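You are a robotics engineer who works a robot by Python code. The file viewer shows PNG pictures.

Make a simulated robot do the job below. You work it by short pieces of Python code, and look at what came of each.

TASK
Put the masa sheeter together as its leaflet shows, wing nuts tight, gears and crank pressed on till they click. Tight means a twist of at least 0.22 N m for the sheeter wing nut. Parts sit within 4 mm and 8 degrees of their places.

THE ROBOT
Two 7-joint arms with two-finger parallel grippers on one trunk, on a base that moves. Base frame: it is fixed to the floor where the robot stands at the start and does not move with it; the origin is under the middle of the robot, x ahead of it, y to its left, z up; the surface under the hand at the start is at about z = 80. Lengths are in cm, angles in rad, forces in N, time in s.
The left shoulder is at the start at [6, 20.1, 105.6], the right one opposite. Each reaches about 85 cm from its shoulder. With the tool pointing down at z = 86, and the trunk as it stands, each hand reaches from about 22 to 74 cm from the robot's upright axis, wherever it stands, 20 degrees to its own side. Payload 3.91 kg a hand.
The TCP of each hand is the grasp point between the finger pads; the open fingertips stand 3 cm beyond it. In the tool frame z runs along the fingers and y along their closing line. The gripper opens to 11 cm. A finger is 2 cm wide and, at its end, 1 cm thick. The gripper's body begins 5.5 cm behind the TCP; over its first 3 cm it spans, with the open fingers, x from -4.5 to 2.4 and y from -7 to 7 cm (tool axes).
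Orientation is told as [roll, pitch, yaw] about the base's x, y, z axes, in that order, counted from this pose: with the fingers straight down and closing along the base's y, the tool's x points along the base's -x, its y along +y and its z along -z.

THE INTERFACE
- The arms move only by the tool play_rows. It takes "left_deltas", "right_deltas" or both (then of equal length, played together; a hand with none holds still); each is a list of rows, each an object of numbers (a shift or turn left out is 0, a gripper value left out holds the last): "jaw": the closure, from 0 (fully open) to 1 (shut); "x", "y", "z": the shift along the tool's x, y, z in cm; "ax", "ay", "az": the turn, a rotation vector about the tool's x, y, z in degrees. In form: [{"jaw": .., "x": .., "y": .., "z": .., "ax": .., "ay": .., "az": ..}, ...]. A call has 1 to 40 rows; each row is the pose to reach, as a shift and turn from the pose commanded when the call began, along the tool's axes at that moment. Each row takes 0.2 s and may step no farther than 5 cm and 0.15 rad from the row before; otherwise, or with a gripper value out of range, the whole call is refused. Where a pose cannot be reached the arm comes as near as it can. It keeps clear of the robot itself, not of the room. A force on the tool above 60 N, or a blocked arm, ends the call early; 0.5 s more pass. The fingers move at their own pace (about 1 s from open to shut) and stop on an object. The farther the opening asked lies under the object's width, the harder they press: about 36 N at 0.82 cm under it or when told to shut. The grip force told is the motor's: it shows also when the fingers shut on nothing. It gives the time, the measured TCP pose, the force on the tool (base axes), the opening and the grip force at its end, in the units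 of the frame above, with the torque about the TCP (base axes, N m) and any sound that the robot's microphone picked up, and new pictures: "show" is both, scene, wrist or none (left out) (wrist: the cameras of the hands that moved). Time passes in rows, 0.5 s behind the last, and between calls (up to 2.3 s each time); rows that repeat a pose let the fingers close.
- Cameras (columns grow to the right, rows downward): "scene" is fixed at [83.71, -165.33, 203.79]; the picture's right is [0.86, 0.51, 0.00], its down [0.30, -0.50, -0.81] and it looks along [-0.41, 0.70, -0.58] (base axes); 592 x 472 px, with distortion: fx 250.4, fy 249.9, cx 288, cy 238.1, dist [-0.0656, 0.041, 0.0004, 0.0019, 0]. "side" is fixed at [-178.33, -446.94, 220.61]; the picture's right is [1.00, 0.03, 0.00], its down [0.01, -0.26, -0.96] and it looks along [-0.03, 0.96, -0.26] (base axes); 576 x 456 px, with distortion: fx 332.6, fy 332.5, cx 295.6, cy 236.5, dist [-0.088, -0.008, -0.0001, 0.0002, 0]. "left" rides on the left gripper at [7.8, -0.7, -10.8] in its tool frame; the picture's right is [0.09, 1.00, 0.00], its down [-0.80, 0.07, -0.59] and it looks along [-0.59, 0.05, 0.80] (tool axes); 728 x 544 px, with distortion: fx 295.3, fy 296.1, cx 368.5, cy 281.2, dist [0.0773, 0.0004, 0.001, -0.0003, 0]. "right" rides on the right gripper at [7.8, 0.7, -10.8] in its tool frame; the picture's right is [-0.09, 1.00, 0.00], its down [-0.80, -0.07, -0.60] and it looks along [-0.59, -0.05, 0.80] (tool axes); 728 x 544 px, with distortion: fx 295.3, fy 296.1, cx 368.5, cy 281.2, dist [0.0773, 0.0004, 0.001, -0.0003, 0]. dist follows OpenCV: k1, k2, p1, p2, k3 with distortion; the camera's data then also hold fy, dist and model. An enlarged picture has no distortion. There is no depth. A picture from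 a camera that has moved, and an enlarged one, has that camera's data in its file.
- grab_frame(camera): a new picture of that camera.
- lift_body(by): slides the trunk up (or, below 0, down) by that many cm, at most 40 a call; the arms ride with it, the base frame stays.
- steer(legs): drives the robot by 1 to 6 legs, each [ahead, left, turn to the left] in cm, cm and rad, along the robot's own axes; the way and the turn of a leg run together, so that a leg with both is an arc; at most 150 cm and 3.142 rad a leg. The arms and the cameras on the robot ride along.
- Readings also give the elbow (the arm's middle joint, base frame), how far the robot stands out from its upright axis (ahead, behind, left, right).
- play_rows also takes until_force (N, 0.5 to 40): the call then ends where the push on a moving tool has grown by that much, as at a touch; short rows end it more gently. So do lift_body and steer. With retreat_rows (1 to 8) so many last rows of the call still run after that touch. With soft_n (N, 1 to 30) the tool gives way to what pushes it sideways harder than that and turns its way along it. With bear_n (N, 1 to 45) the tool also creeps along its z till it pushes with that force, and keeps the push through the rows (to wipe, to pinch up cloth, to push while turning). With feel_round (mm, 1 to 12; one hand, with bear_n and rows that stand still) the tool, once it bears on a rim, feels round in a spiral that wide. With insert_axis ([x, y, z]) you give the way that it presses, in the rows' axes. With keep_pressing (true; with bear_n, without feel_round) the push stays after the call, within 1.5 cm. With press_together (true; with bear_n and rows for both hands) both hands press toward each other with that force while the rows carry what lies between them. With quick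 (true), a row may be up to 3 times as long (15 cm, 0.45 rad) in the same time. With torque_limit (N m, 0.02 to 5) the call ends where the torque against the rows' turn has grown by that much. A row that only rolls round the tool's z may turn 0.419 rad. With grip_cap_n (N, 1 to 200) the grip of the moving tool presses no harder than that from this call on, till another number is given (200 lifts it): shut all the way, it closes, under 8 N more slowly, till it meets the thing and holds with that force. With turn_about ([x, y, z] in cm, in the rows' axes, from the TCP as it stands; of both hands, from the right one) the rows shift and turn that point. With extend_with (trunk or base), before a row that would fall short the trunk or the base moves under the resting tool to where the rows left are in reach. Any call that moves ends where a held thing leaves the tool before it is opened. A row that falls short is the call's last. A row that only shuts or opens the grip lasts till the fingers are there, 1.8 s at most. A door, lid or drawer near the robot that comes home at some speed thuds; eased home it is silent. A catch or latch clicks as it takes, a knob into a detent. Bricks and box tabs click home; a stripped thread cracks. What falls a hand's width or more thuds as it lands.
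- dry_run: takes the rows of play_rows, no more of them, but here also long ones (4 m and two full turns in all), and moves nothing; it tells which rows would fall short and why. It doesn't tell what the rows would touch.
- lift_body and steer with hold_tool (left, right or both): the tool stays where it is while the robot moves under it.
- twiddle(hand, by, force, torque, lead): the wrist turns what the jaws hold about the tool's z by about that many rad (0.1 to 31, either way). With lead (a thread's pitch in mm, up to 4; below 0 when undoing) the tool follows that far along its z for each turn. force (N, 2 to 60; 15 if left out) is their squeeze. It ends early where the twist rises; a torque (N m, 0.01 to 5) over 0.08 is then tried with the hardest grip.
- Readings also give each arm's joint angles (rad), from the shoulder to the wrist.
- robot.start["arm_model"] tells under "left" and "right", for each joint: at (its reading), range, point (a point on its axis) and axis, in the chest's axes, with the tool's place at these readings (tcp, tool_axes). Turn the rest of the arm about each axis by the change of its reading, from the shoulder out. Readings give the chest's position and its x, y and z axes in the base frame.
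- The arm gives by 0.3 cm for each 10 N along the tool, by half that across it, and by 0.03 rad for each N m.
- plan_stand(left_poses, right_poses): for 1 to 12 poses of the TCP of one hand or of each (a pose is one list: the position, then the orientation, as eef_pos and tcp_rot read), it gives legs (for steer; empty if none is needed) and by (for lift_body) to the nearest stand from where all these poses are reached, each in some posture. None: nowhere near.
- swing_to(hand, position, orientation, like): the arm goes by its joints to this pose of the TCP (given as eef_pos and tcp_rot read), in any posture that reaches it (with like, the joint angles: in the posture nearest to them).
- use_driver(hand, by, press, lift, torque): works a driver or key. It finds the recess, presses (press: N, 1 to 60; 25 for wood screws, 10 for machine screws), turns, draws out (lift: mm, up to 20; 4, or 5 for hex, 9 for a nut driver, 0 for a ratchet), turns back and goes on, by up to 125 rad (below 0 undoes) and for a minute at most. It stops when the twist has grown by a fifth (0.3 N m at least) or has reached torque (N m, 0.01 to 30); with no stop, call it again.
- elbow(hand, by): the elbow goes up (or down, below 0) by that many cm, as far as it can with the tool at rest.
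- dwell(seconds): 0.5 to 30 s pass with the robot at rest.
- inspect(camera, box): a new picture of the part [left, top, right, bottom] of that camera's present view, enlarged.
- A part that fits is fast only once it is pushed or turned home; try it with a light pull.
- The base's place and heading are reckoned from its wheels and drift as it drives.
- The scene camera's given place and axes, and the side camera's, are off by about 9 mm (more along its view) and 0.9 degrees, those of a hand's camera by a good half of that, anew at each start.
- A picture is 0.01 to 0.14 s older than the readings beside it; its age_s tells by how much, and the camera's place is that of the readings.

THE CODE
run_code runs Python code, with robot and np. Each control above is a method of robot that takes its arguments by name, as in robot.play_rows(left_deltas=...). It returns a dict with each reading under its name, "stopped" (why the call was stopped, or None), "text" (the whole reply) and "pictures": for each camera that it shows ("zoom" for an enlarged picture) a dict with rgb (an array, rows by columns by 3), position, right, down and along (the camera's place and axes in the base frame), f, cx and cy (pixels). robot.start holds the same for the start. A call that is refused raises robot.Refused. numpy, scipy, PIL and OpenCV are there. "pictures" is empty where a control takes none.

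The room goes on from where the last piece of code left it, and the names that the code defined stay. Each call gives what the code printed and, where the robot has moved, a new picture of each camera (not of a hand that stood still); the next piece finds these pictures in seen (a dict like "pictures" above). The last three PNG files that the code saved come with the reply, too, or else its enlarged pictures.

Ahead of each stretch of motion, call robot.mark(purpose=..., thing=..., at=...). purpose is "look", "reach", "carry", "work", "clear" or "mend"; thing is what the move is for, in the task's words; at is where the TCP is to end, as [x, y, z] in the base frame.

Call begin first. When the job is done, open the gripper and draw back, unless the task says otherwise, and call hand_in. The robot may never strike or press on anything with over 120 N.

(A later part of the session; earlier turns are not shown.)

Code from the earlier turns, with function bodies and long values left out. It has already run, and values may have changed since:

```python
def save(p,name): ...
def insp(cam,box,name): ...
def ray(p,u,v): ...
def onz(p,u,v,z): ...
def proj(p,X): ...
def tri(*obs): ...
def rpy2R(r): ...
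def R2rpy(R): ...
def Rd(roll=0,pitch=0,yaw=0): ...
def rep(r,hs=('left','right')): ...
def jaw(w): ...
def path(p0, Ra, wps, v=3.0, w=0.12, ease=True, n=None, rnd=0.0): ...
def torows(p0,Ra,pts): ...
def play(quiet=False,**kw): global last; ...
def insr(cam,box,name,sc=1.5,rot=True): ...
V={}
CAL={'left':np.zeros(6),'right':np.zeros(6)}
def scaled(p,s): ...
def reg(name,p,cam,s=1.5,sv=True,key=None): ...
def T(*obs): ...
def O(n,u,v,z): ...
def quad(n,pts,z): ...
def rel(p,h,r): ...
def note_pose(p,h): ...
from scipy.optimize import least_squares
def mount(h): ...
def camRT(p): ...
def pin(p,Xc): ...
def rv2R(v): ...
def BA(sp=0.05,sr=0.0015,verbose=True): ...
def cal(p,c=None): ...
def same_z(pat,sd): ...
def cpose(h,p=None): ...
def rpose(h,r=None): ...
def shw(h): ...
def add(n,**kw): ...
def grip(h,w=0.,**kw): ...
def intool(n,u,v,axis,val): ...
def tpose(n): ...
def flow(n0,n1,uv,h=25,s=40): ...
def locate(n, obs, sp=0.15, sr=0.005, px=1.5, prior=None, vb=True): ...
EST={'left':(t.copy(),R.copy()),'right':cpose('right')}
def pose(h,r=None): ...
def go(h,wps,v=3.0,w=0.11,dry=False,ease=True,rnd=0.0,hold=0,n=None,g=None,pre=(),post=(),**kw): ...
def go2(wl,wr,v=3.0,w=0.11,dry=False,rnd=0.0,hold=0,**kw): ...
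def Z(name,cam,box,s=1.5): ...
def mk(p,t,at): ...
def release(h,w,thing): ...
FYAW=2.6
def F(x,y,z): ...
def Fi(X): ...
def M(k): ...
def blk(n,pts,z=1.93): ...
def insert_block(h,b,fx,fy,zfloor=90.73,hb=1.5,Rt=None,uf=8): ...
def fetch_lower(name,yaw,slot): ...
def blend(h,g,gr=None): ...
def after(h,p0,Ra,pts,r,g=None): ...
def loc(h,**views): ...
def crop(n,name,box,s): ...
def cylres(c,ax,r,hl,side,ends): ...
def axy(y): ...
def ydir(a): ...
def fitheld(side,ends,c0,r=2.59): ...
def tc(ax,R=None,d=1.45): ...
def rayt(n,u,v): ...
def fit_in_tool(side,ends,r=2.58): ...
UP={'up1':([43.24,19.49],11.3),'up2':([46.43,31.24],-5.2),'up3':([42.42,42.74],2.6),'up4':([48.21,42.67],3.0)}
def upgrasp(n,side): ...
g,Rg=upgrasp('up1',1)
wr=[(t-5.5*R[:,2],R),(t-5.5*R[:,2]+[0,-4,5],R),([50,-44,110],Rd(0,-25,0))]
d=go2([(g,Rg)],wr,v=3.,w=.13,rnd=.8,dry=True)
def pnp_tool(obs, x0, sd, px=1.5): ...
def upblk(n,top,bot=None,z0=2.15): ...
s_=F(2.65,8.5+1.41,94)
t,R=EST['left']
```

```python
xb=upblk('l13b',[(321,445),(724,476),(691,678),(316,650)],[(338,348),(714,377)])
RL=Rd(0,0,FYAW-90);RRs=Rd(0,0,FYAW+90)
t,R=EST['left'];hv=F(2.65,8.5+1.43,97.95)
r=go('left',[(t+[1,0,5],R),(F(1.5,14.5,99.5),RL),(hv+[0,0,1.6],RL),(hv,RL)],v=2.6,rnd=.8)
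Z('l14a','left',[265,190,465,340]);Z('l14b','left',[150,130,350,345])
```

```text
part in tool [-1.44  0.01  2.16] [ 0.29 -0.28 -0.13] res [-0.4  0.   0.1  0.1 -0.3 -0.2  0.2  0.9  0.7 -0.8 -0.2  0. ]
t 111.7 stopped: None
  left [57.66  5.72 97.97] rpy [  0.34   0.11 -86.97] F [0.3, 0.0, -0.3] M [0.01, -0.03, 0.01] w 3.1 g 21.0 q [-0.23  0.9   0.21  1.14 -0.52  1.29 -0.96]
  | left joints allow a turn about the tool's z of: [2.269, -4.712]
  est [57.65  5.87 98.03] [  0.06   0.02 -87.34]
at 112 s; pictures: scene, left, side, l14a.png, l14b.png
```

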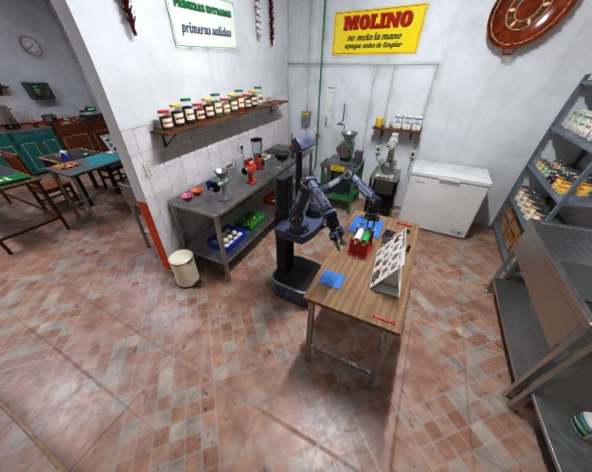

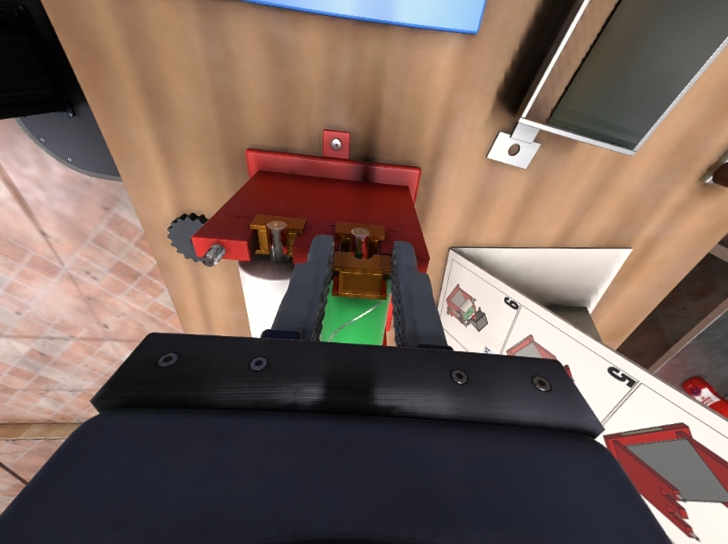

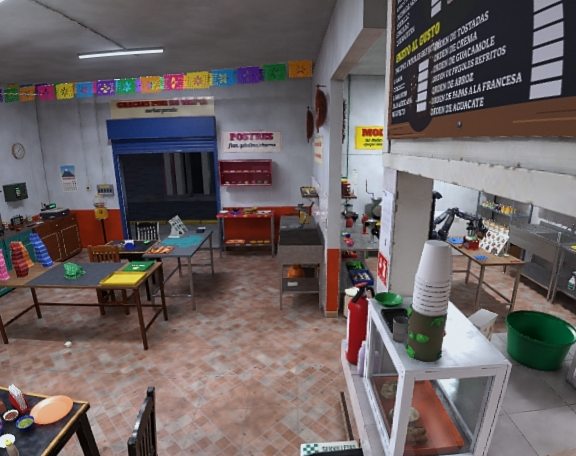

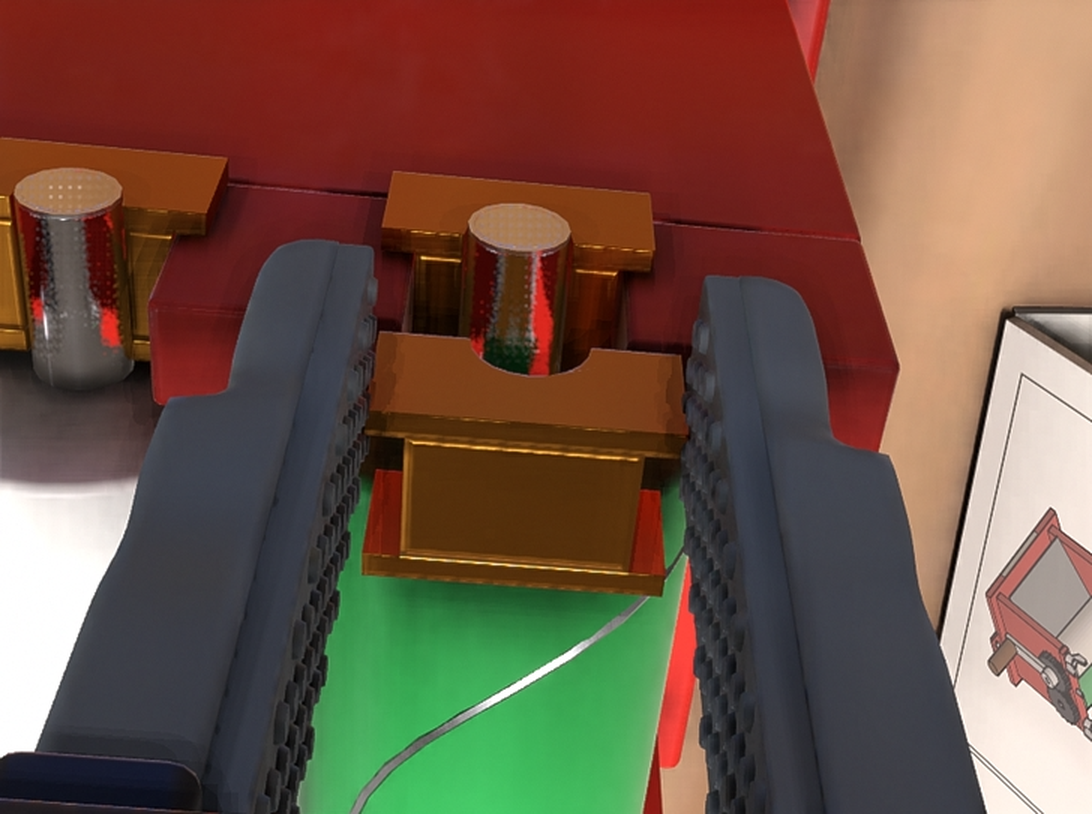

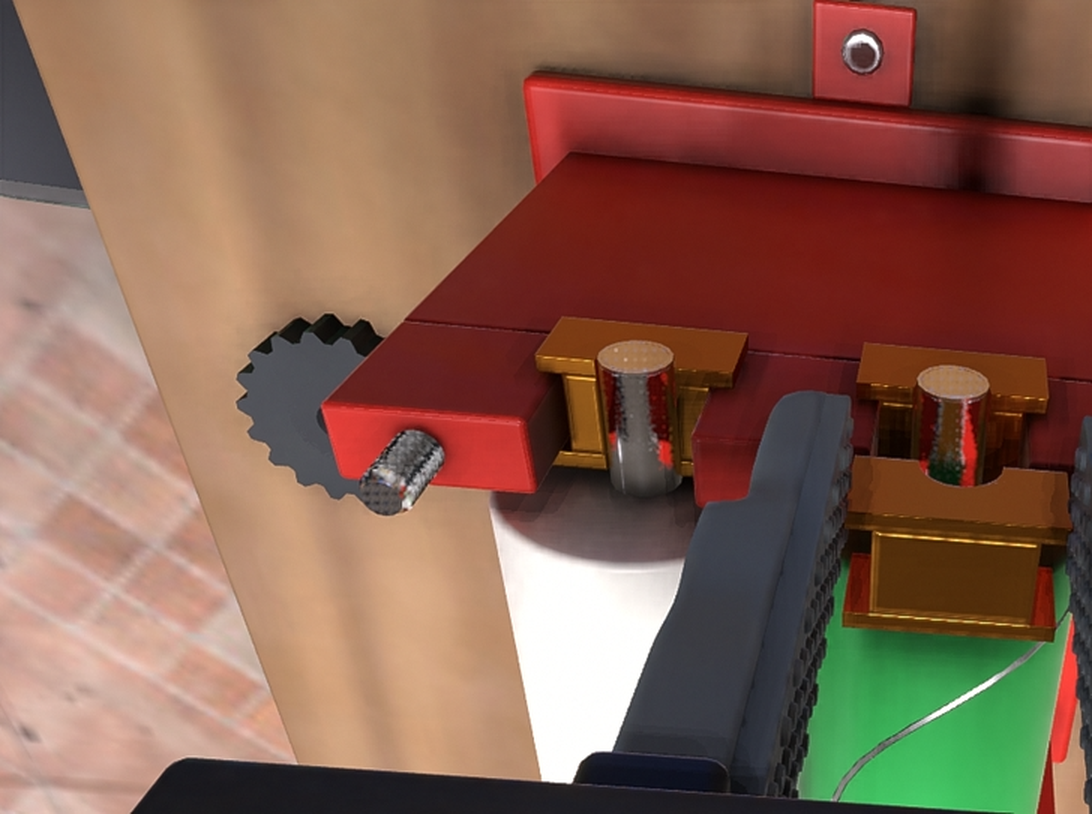

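```python
Z('l14c','left',[470,60,728,260])
t,R=loc('left',l14a=dict(Lo3=(152,304),Li3=(156,402),Lo6=(898,368)),l14b=dict(Lo1=(323,404),Li1=(341,475),Lo2=(524,420),Li2=(531,491),sLF=(381,494),bolt=(862,50)))
xb=upblk('l14a',[(366,410),(687,436),(661,596),(362,573)],[(379,331),(681,355)])
def partF(t,R,x,off):
    Rp=R@rv2R(x[3:]);P=t+R@x[:3]+Rp@np.array(off,float);print('part',Fi(P),'rpy',np.degrees(R2rpy(Rp)));return P,Rp
P,Rp=partF(t,R,xb,[0,0,1.5])
for uv in[(382,228),(655,251)]: print(Fi(O('l14a',*uv,92.23)))
```

```text
corr [ 0.04  0.03 -0.1 ] [-0.17 -0.    0.17] res px [-1.6 -1.5  0.4 -0.7  0.3  0.5 -1.  -1.4  1.1 -0.2 -0.4  0.4  4.   0.2 -0.4  3.1 -0.7  1.2] 
 tool [57.74  5.93 98.08] [  0.36  -0.06 -86.93]
 in frame [ 2.78  9.87 98.08]
part in tool [-1.46  0.    2.19] [ 0.08  0.3  -0.1 ] res [-1.   0.1  0.8 -0.2  0.  -0.2 -0.3  0.5  1.1 -0.4 -0.7  0.2]
part [ 2.81  8.42 94.4 ] rpy [  0.27   0.24 -86.83]
[ 1.02  9.52 92.23]
[ 4.22  9.55 92.23]
at 112 s; pictures: l14c.png
```

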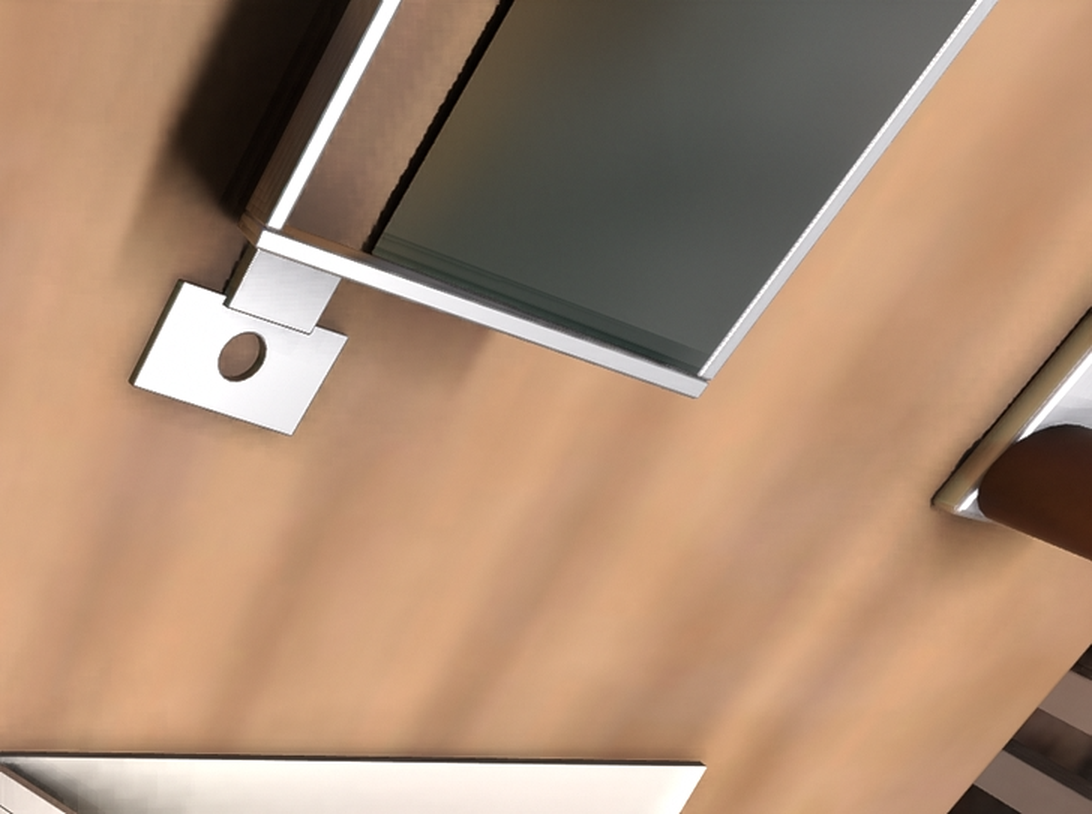

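```python
def insert_upper(P,Rp,fx,side,zt=96.72):
    h='left';t,Rc=EST[h];dy=np.radians(FYAW-90*side)-R2rpy(Rp)[2];dR=rv2R([0,0,dy]);Rn=dR@Rc
    d=F(fx,8.5*side,P[2])-(t+dR@(P-t));p1=t+d+[0,0,-.1];p2=np.array([p1[0],p1[1],zt])
    pts=[(p1,Rn,None),(p1+[0,0,-.1],Rn,None)]+path(p1+[0,0,-.1],Rn,[(p2,Rn)],v=.3,ease=False)
    r=play(left_deltas=torows(t,Rc,pts),until_force=5,quiet=True)
    z=(cpose(h)[0][2]+rpose(h)[0][2])/2
    EST[h]=(np.array([p1[0],p1[1],z if r['stopped'] else zt]),Rn)
    print('stopped',r['stopped'] and r['stopped'][:30],'z',round(z,2),'F',r[h+'_force'])
insert_upper(P,Rp,2.65,1)
Z('l15a','left',[265,190,465,340])
```

```text
stopped None z 96.88 F [0.8, 0.8, 4.6]
at 113 s; pictures: scene, left, side, l15a.png
```

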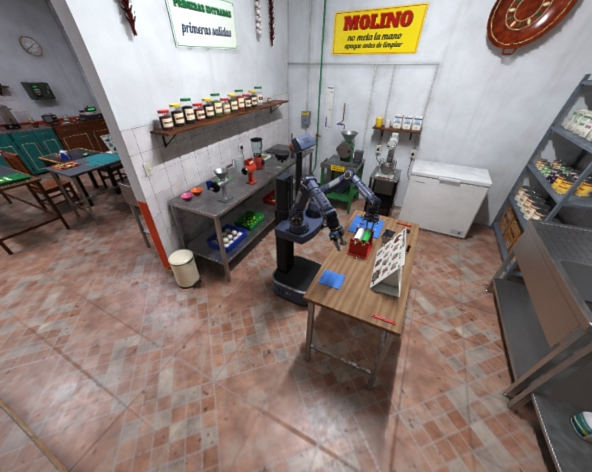

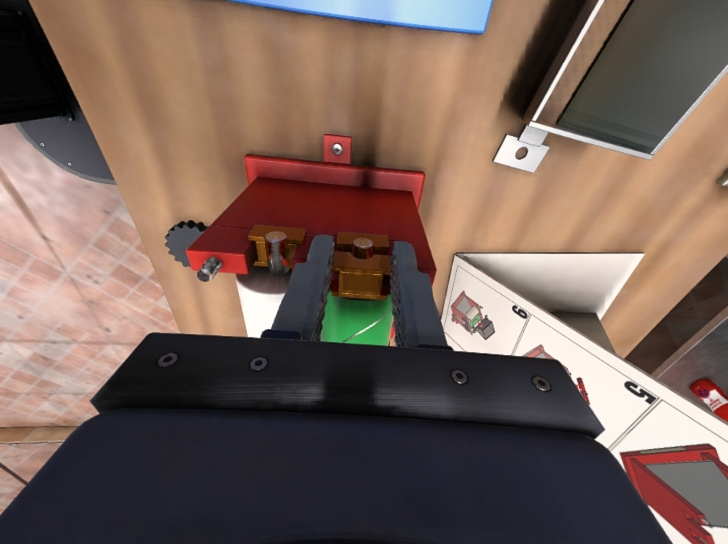

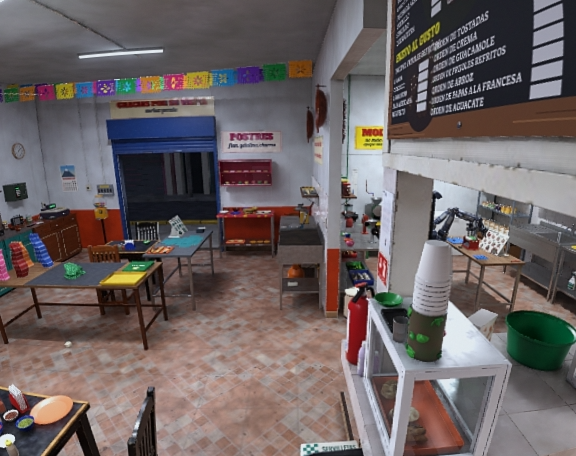

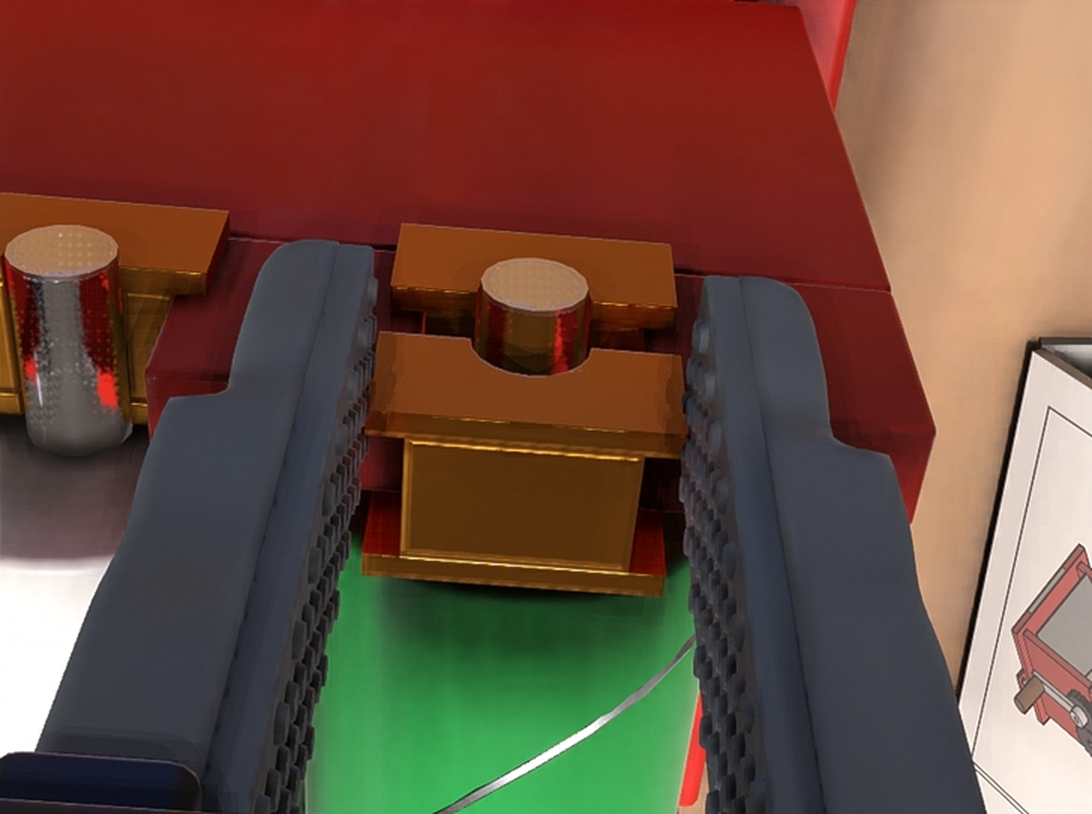

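```python
r=release('left',3.7,'upper bearing block');rep(r,['left'])
Z('l16a','left',[265,190,465,340])
```

```text
t 114.3 stopped: None
  left [57.46  5.95 96.96] rpy [  0.29   0.11 -87.55] F [1.1, -0.3, 0.4] M [0.02, -0.03, -0.01] w 3.72 g 0.1 q [-0.22  0.91  0.21  1.16 -0.52  1.26 -0.96]
  | left joints allow a turn about the tool's z of: [2.269, -4.712]
at 115 s; pictures: scene, left, side, l16a.png
```

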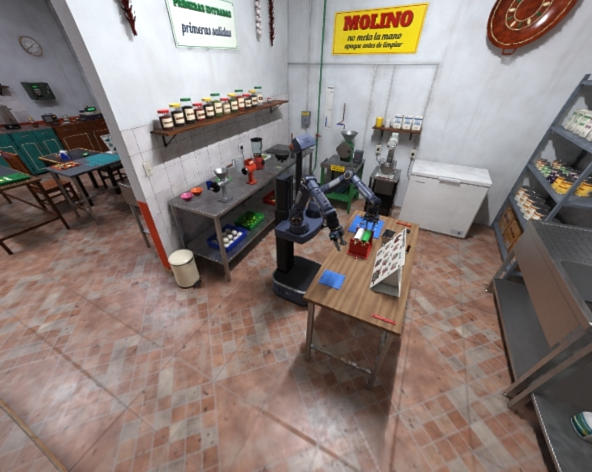

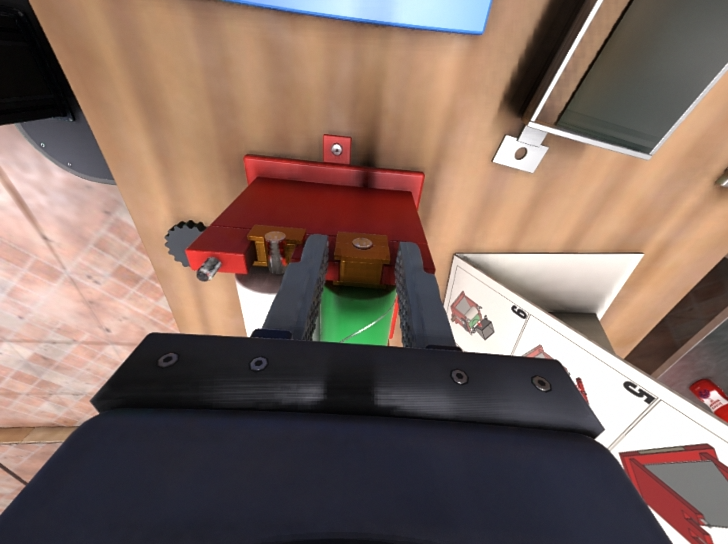

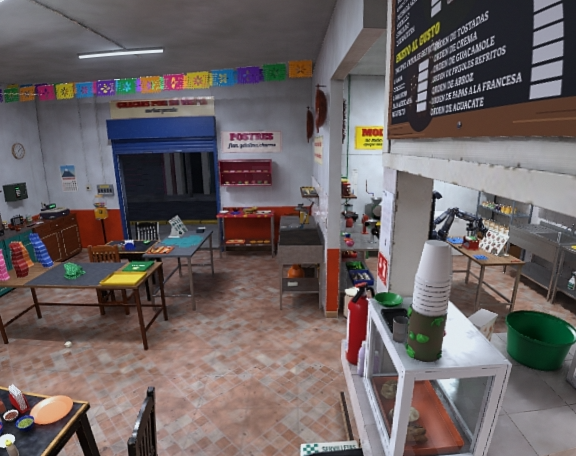

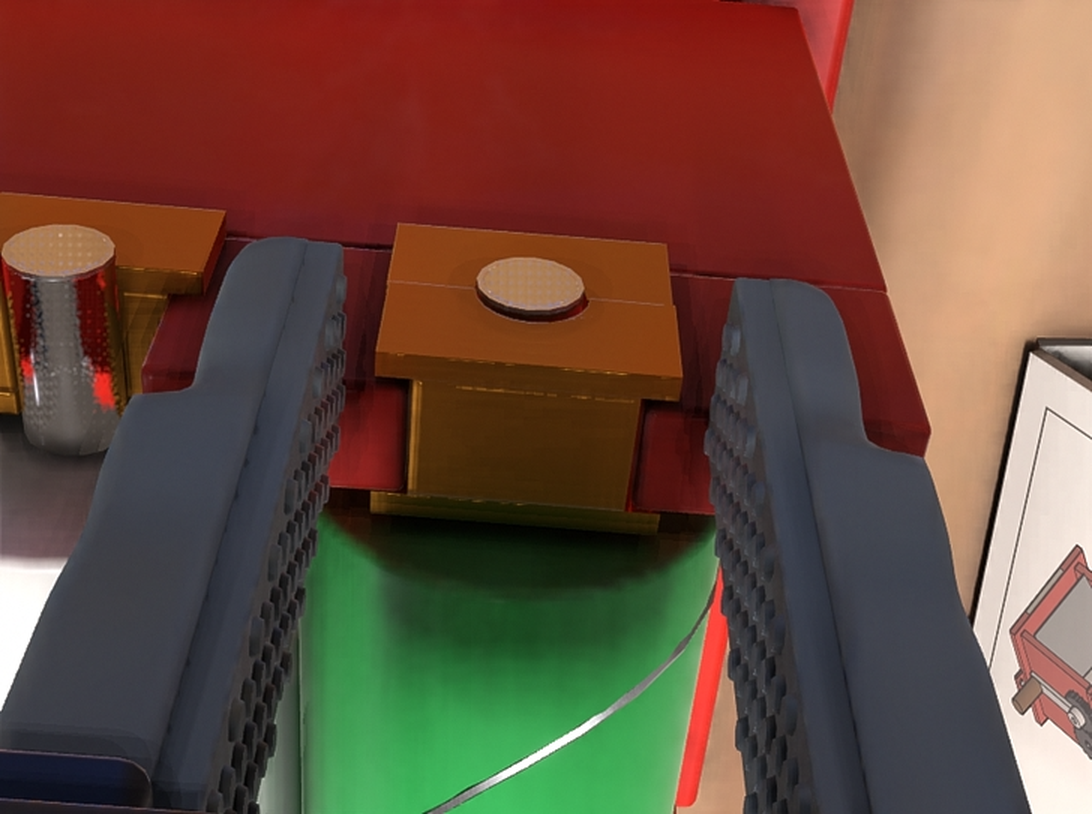

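```python
EST['left']=(EST['left'][0]+[0,0,.15],EST['left'][1])
def reach_upper(n,side,via=None):
    g,Rg=upgrasp(n,side);mk('reach','upper bearing block',g);t,R=EST['left']
    wp=[(t+[0,0,2.8],R)]+(via or [])+[([g[0],g[1],90],Rg,4.5),(g,Rg)]
    r=go('left',wp,v=3.3,w=.14,rnd=.7);return r
reach_upper('up2',1,[([52,17,97.5],Rd(0,0,-91),4.5)])
Z('l17a','left',[285,200,445,320])
```

```text
t 118.2 stopped: None
  left [46.48 32.64 84.06] rpy [ -0.11  -0.29 -95.  ] F [-0.1, 0.2, -0.1] M [0.01, -0.01, 0.01] w 4.51 g 0.0 q [ 0.37  0.67  0.11  1.73 -0.61  0.74 -1.49]
  | left joints allow a turn about the tool's z of: [1.745, -5.76]
  est [46.51 32.66 84.16] [ -0.01  -0.04 -95.17]
at 118 s; pictures: scene, left, side, l17a.png
```

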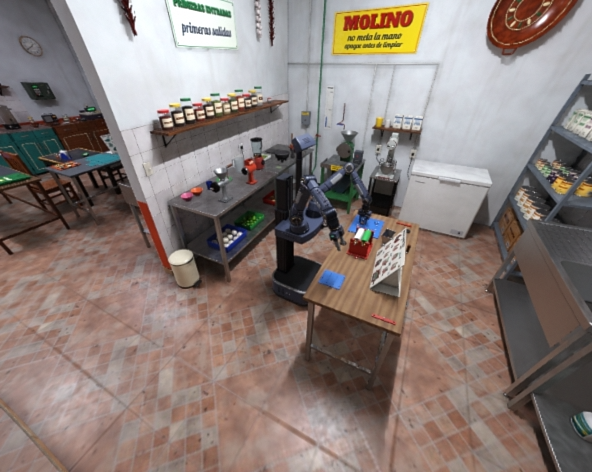

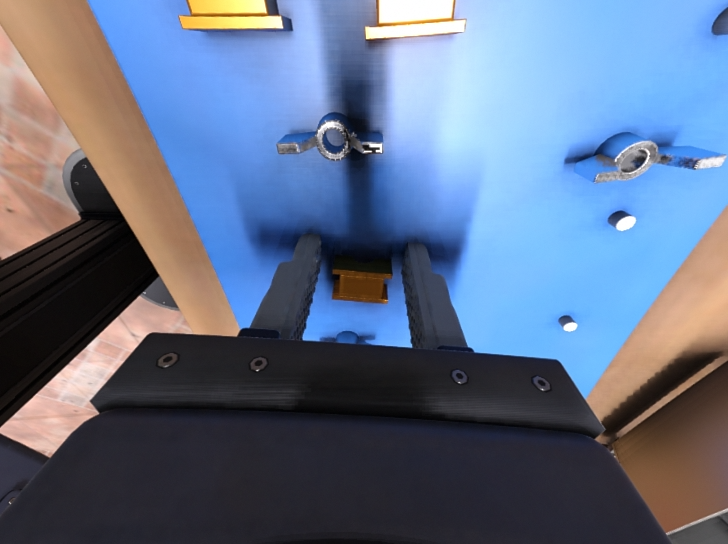

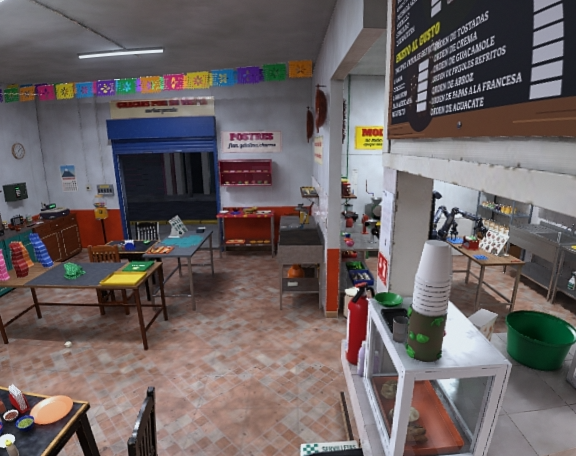

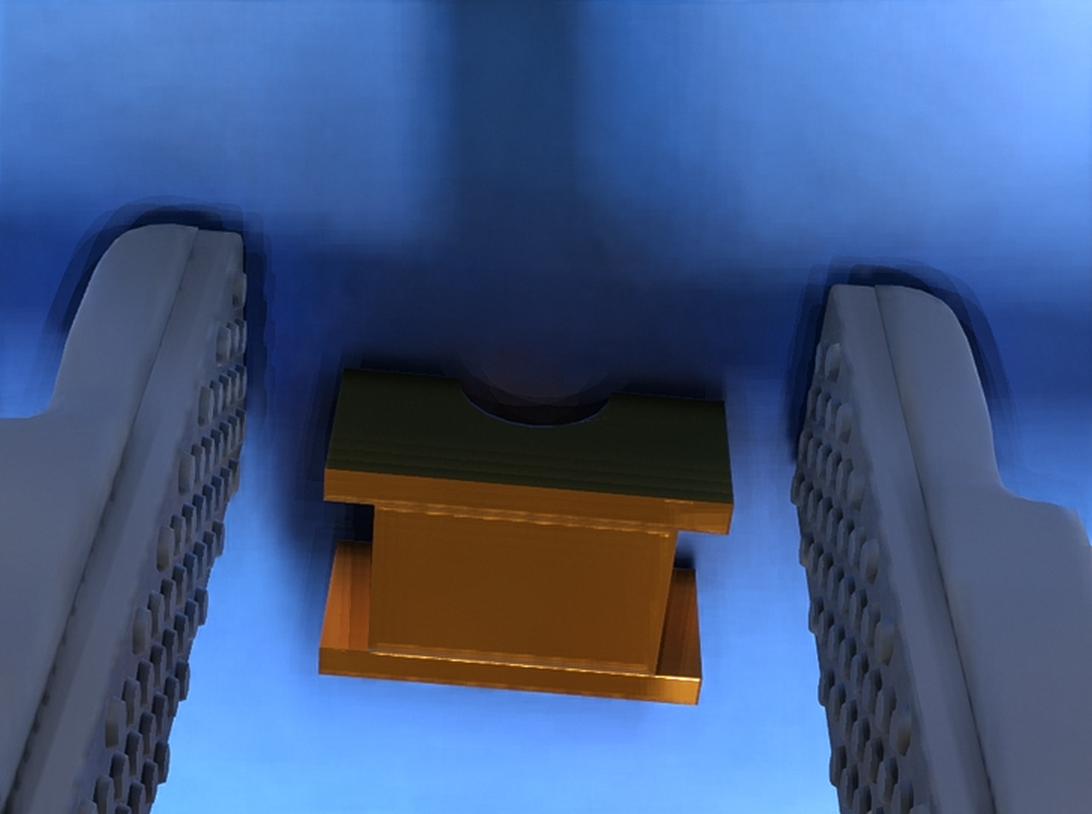

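```python
def upblk(n,top,bot=None,z0=2.15,sz=.15):
    Pm=[(1.05,-1.6,0),(1.05,1.6,0),(-1.05,1.6,0),(-1.05,-1.6,0)]
    obs=[(n,P,*uv) for P,uv in zip(Pm,top)]
    if bot: obs+=[(n,(1.05,-1.6,1.5),*bot[0]),(n,(1.05,1.6,1.5),*bot[1])]
    return pnp_tool(obs,[-1.5,0,z0,0,0,0],[1,1,sz,.02,.02,.1])
def take_upper(x,fx,side):
    t,R=EST['left'];d=x[:3]-[-1.45,0,2.15]
    if abs(d[0])>.1 or abs(d[2])>.1 or abs(d[1])>.25 or abs(x[5])>.03:
        go('left',[(t+R@d,R@rv2R([0,0,x[5]]))],n=1,hold=1,quiet=True)
    r=grip('left',0,quiet=True);print('w',r['left_gripper_width']);assert 3.0<r['left_gripper_width']<3.25
    Rt=Rd(0,0,FYAW-90*side);hv=F(fx,side*(8.5+1.5),98.6);mk('carry','upper bearing block',hv-[0,0,1.8]);t,R=EST['left']
    if side>0: wp=[(t+[0,0,7],R),(F(fx,15,99.8),Rt),(hv+[0,0,1.2],Rt),(hv,Rt)]
    else: wp=[(t+[0,0,7],R),(F(fx-1,18,100.5),Rt),(hv+[0,0,2],Rt),(hv,Rt)]
    d=go('left',wp,v=3.,rnd=.8,dry=True);assert 'every row' in d['text']
    r=go('left',wp,v=3.,rnd=.8)
x=upblk('l17a',[(325,468),(734,503),(698,705),(319,673)],[(343,368),(725,401)],z0=1.9)
take_upper(x,-2.65,1)
Z('l18a','left',[265,190,465,340]);Z('l18b','left',[380,130,580,345])
```

```text
part in tool [-1.47  0.06  1.87] [-0.16 -0.11  0.21] res [-0.   0.1 -0.2  0.2 -0.2 -0.  -0.2  1.3  1.4 -1.  -0.9 -0.5]
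w 3.12
15 every row is in reach
t 123.3 stopped: None
  left [52.13  5.98 98.43] rpy [  0.11  -0.29 -87.26] F [0.0, 0.2, 0.1] M [0.03, -0.01, 0.05] w 3.12 g 20.8 q [-0.24  0.76  0.22  1.39 -0.51  1.19 -0.88]
  | left joints allow a turn about the tool's z of: [2.443, -4.887]
  est [52.23  5.87 98.48] [  0.02  -0.03 -87.38]
at 123 s; pictures: scene, left, side, l18a.png, l18b.png
```

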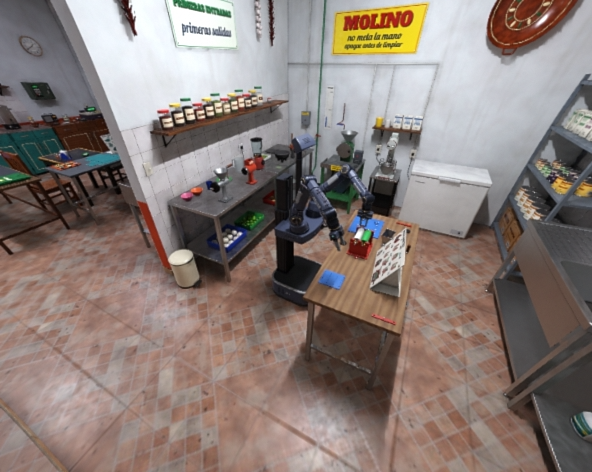

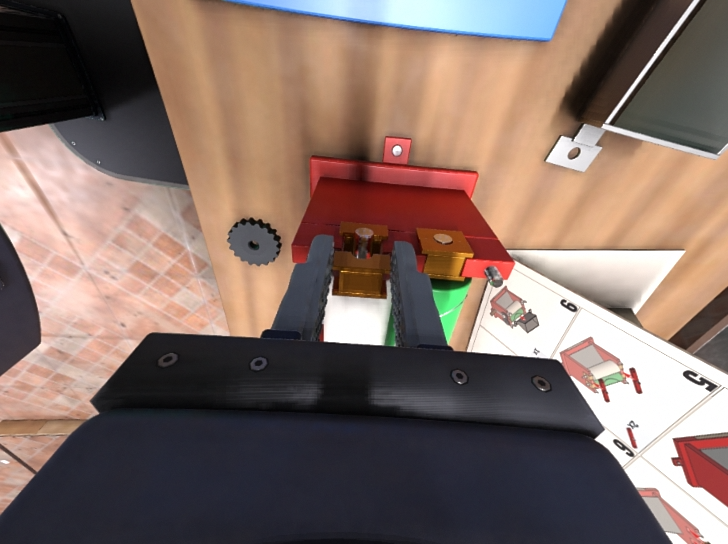

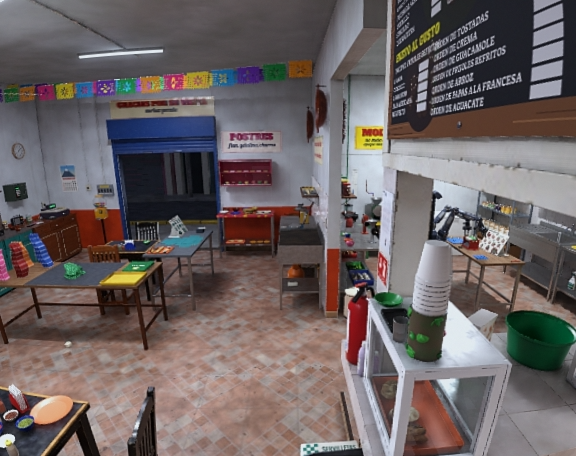

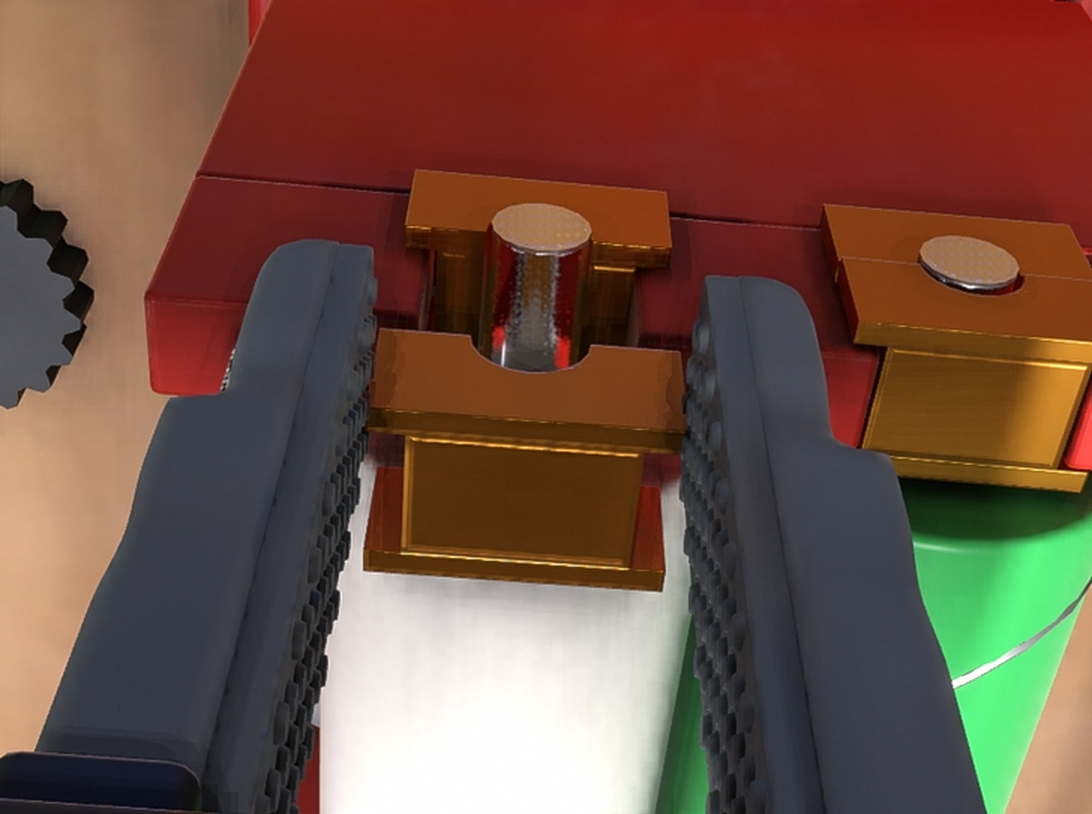

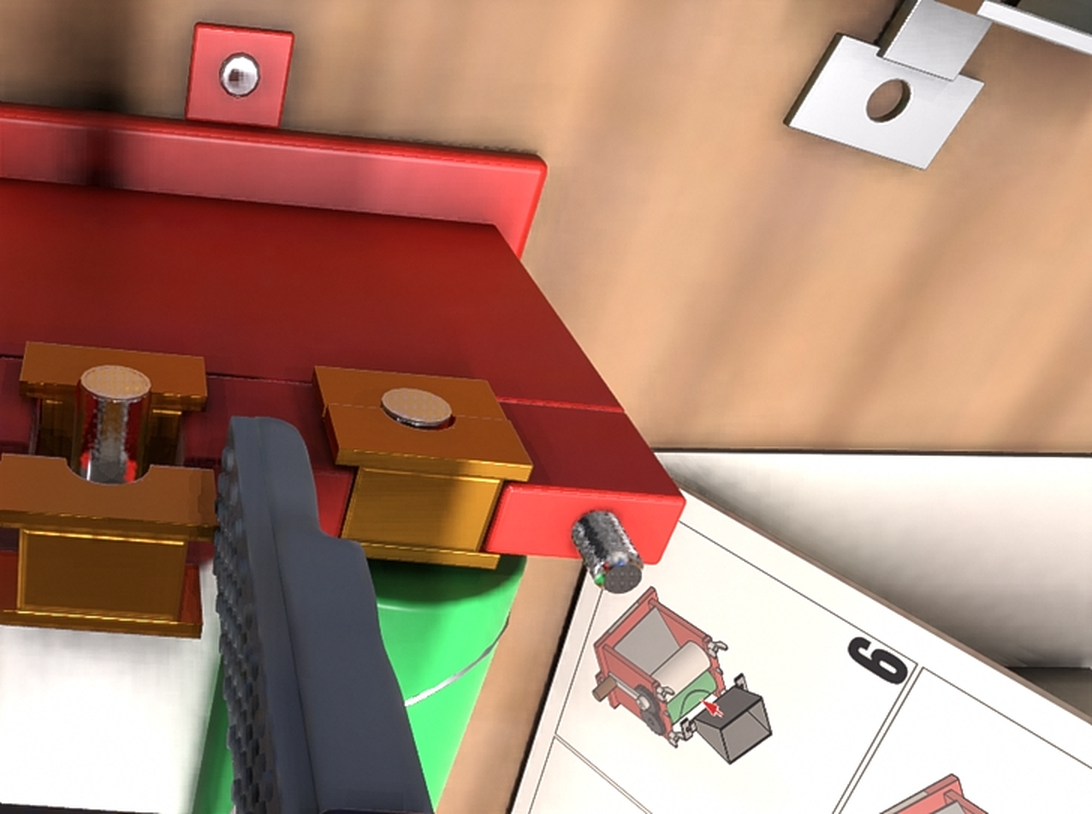

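```python
t,R=loc('left',l18a=dict(Lo1=(147,295),Li1=(153,390),Lo4=(878,348)),l18b=dict(Lo5=(506,484),Li5=(487,551),Lo6=(684,498),Li6=(656,562),sLB=(623,578),bolt=(240,74)))
xb=upblk('l18a',[(367,407),(686,431),(662,591),(363,570)],[(379,328),(681,351)],sz=.08)
P,Rp=partF(t,R,xb,[0,0,1.5])
for uv in[(405,226),(672,248)]: print(Fi(O('l18a',*uv,92.23)))
insert_upper(P,Rp,-2.65,1,zt=96.8)
Z('l19a','left',[265,190,465,340])
```

```text
corr [0.06 0.06 0.09] [-0.15 -0.07 -0.18] res px [-0.3 -1.6  0.7 -0.1 -0.8  5.9  1.4  0.5 -1.7 -2.7  1.6  1.2  0.6 -0.1 -0.2 -1.5 -1.6  0.3] 
 tool [52.31  5.84 98.54] [  0.17  -0.31 -87.43]
 in frame [-2.65 10.03 98.54]
part in tool [-1.44  0.    2.23] [ 0.15  0.29 -0.4 ] res [-1.7 -0.1  1.7 -0.  -0.1  0.3 -0.   0.4  1.1 -0.2 -1.  -0.1]
part [-2.64  8.58 94.82] rpy [  0.02  -0.02 -87.03]
[-4.2   9.47 92.23]
[-0.99  9.48 92.23]
stopped None z 96.92 F [-0.9, -0.6, 0.9]
at 125 s; pictures: scene, left, side, l19a.png
```

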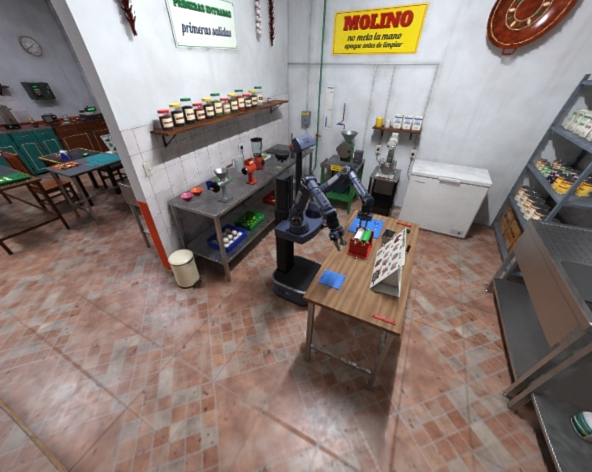

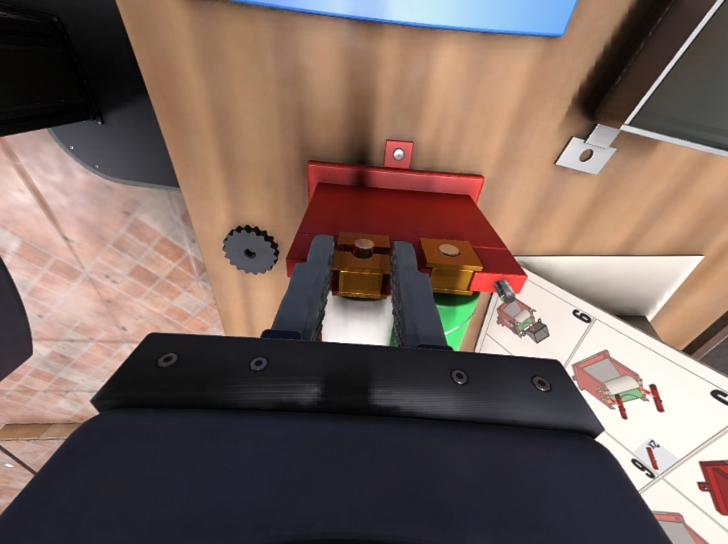

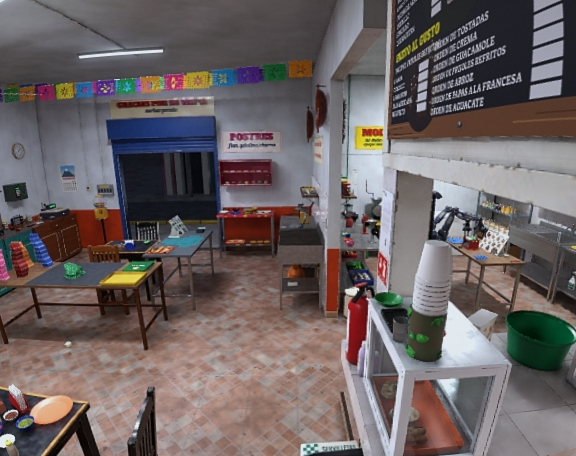

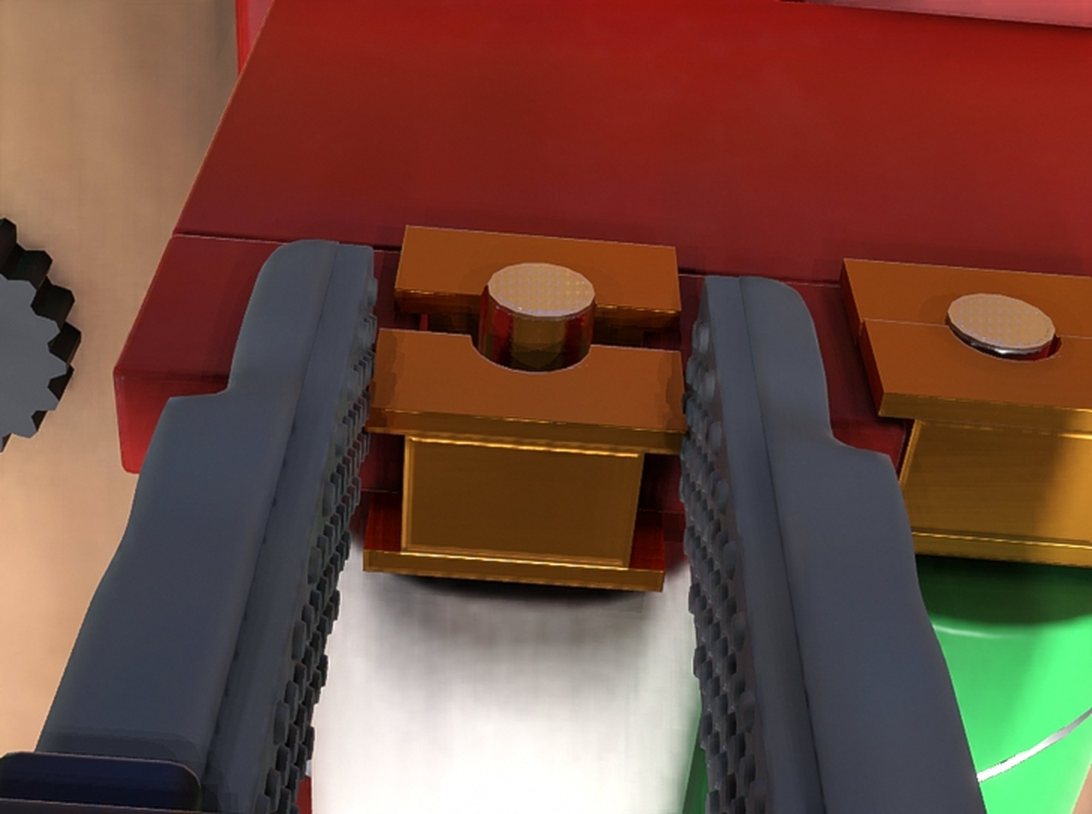

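```python
r=release('left',3.7,'upper bearing block')
Z('l20a','left',[265,190,465,340])
reach_upper('up4',-1,[([50,20,98],Rd(0,0,-10),4.4),([48.5,37,94],Rd(0,0,70),4.4)])
Z('l21a','left',[285,200,445,320])
```

```text
t 132.2 stopped: None
  left [48.3  41.15 84.32] rpy [-0.06 -0.11 92.7 ] F [0.2, 1.0, 0.2] M [0.03, 0.06, -0.04] w 4.42 g 0.1 q [ 0.11  0.76 -0.5   1.53  0.04  0.76  1.13]
  | left joints allow a turn about the tool's z of: [4.887, -2.443]
  est [48.3  41.2  84.33] [-0.   -0.01 92.95]
at 132 s; pictures: scene, left, side, l20a.png, l21a.png
```

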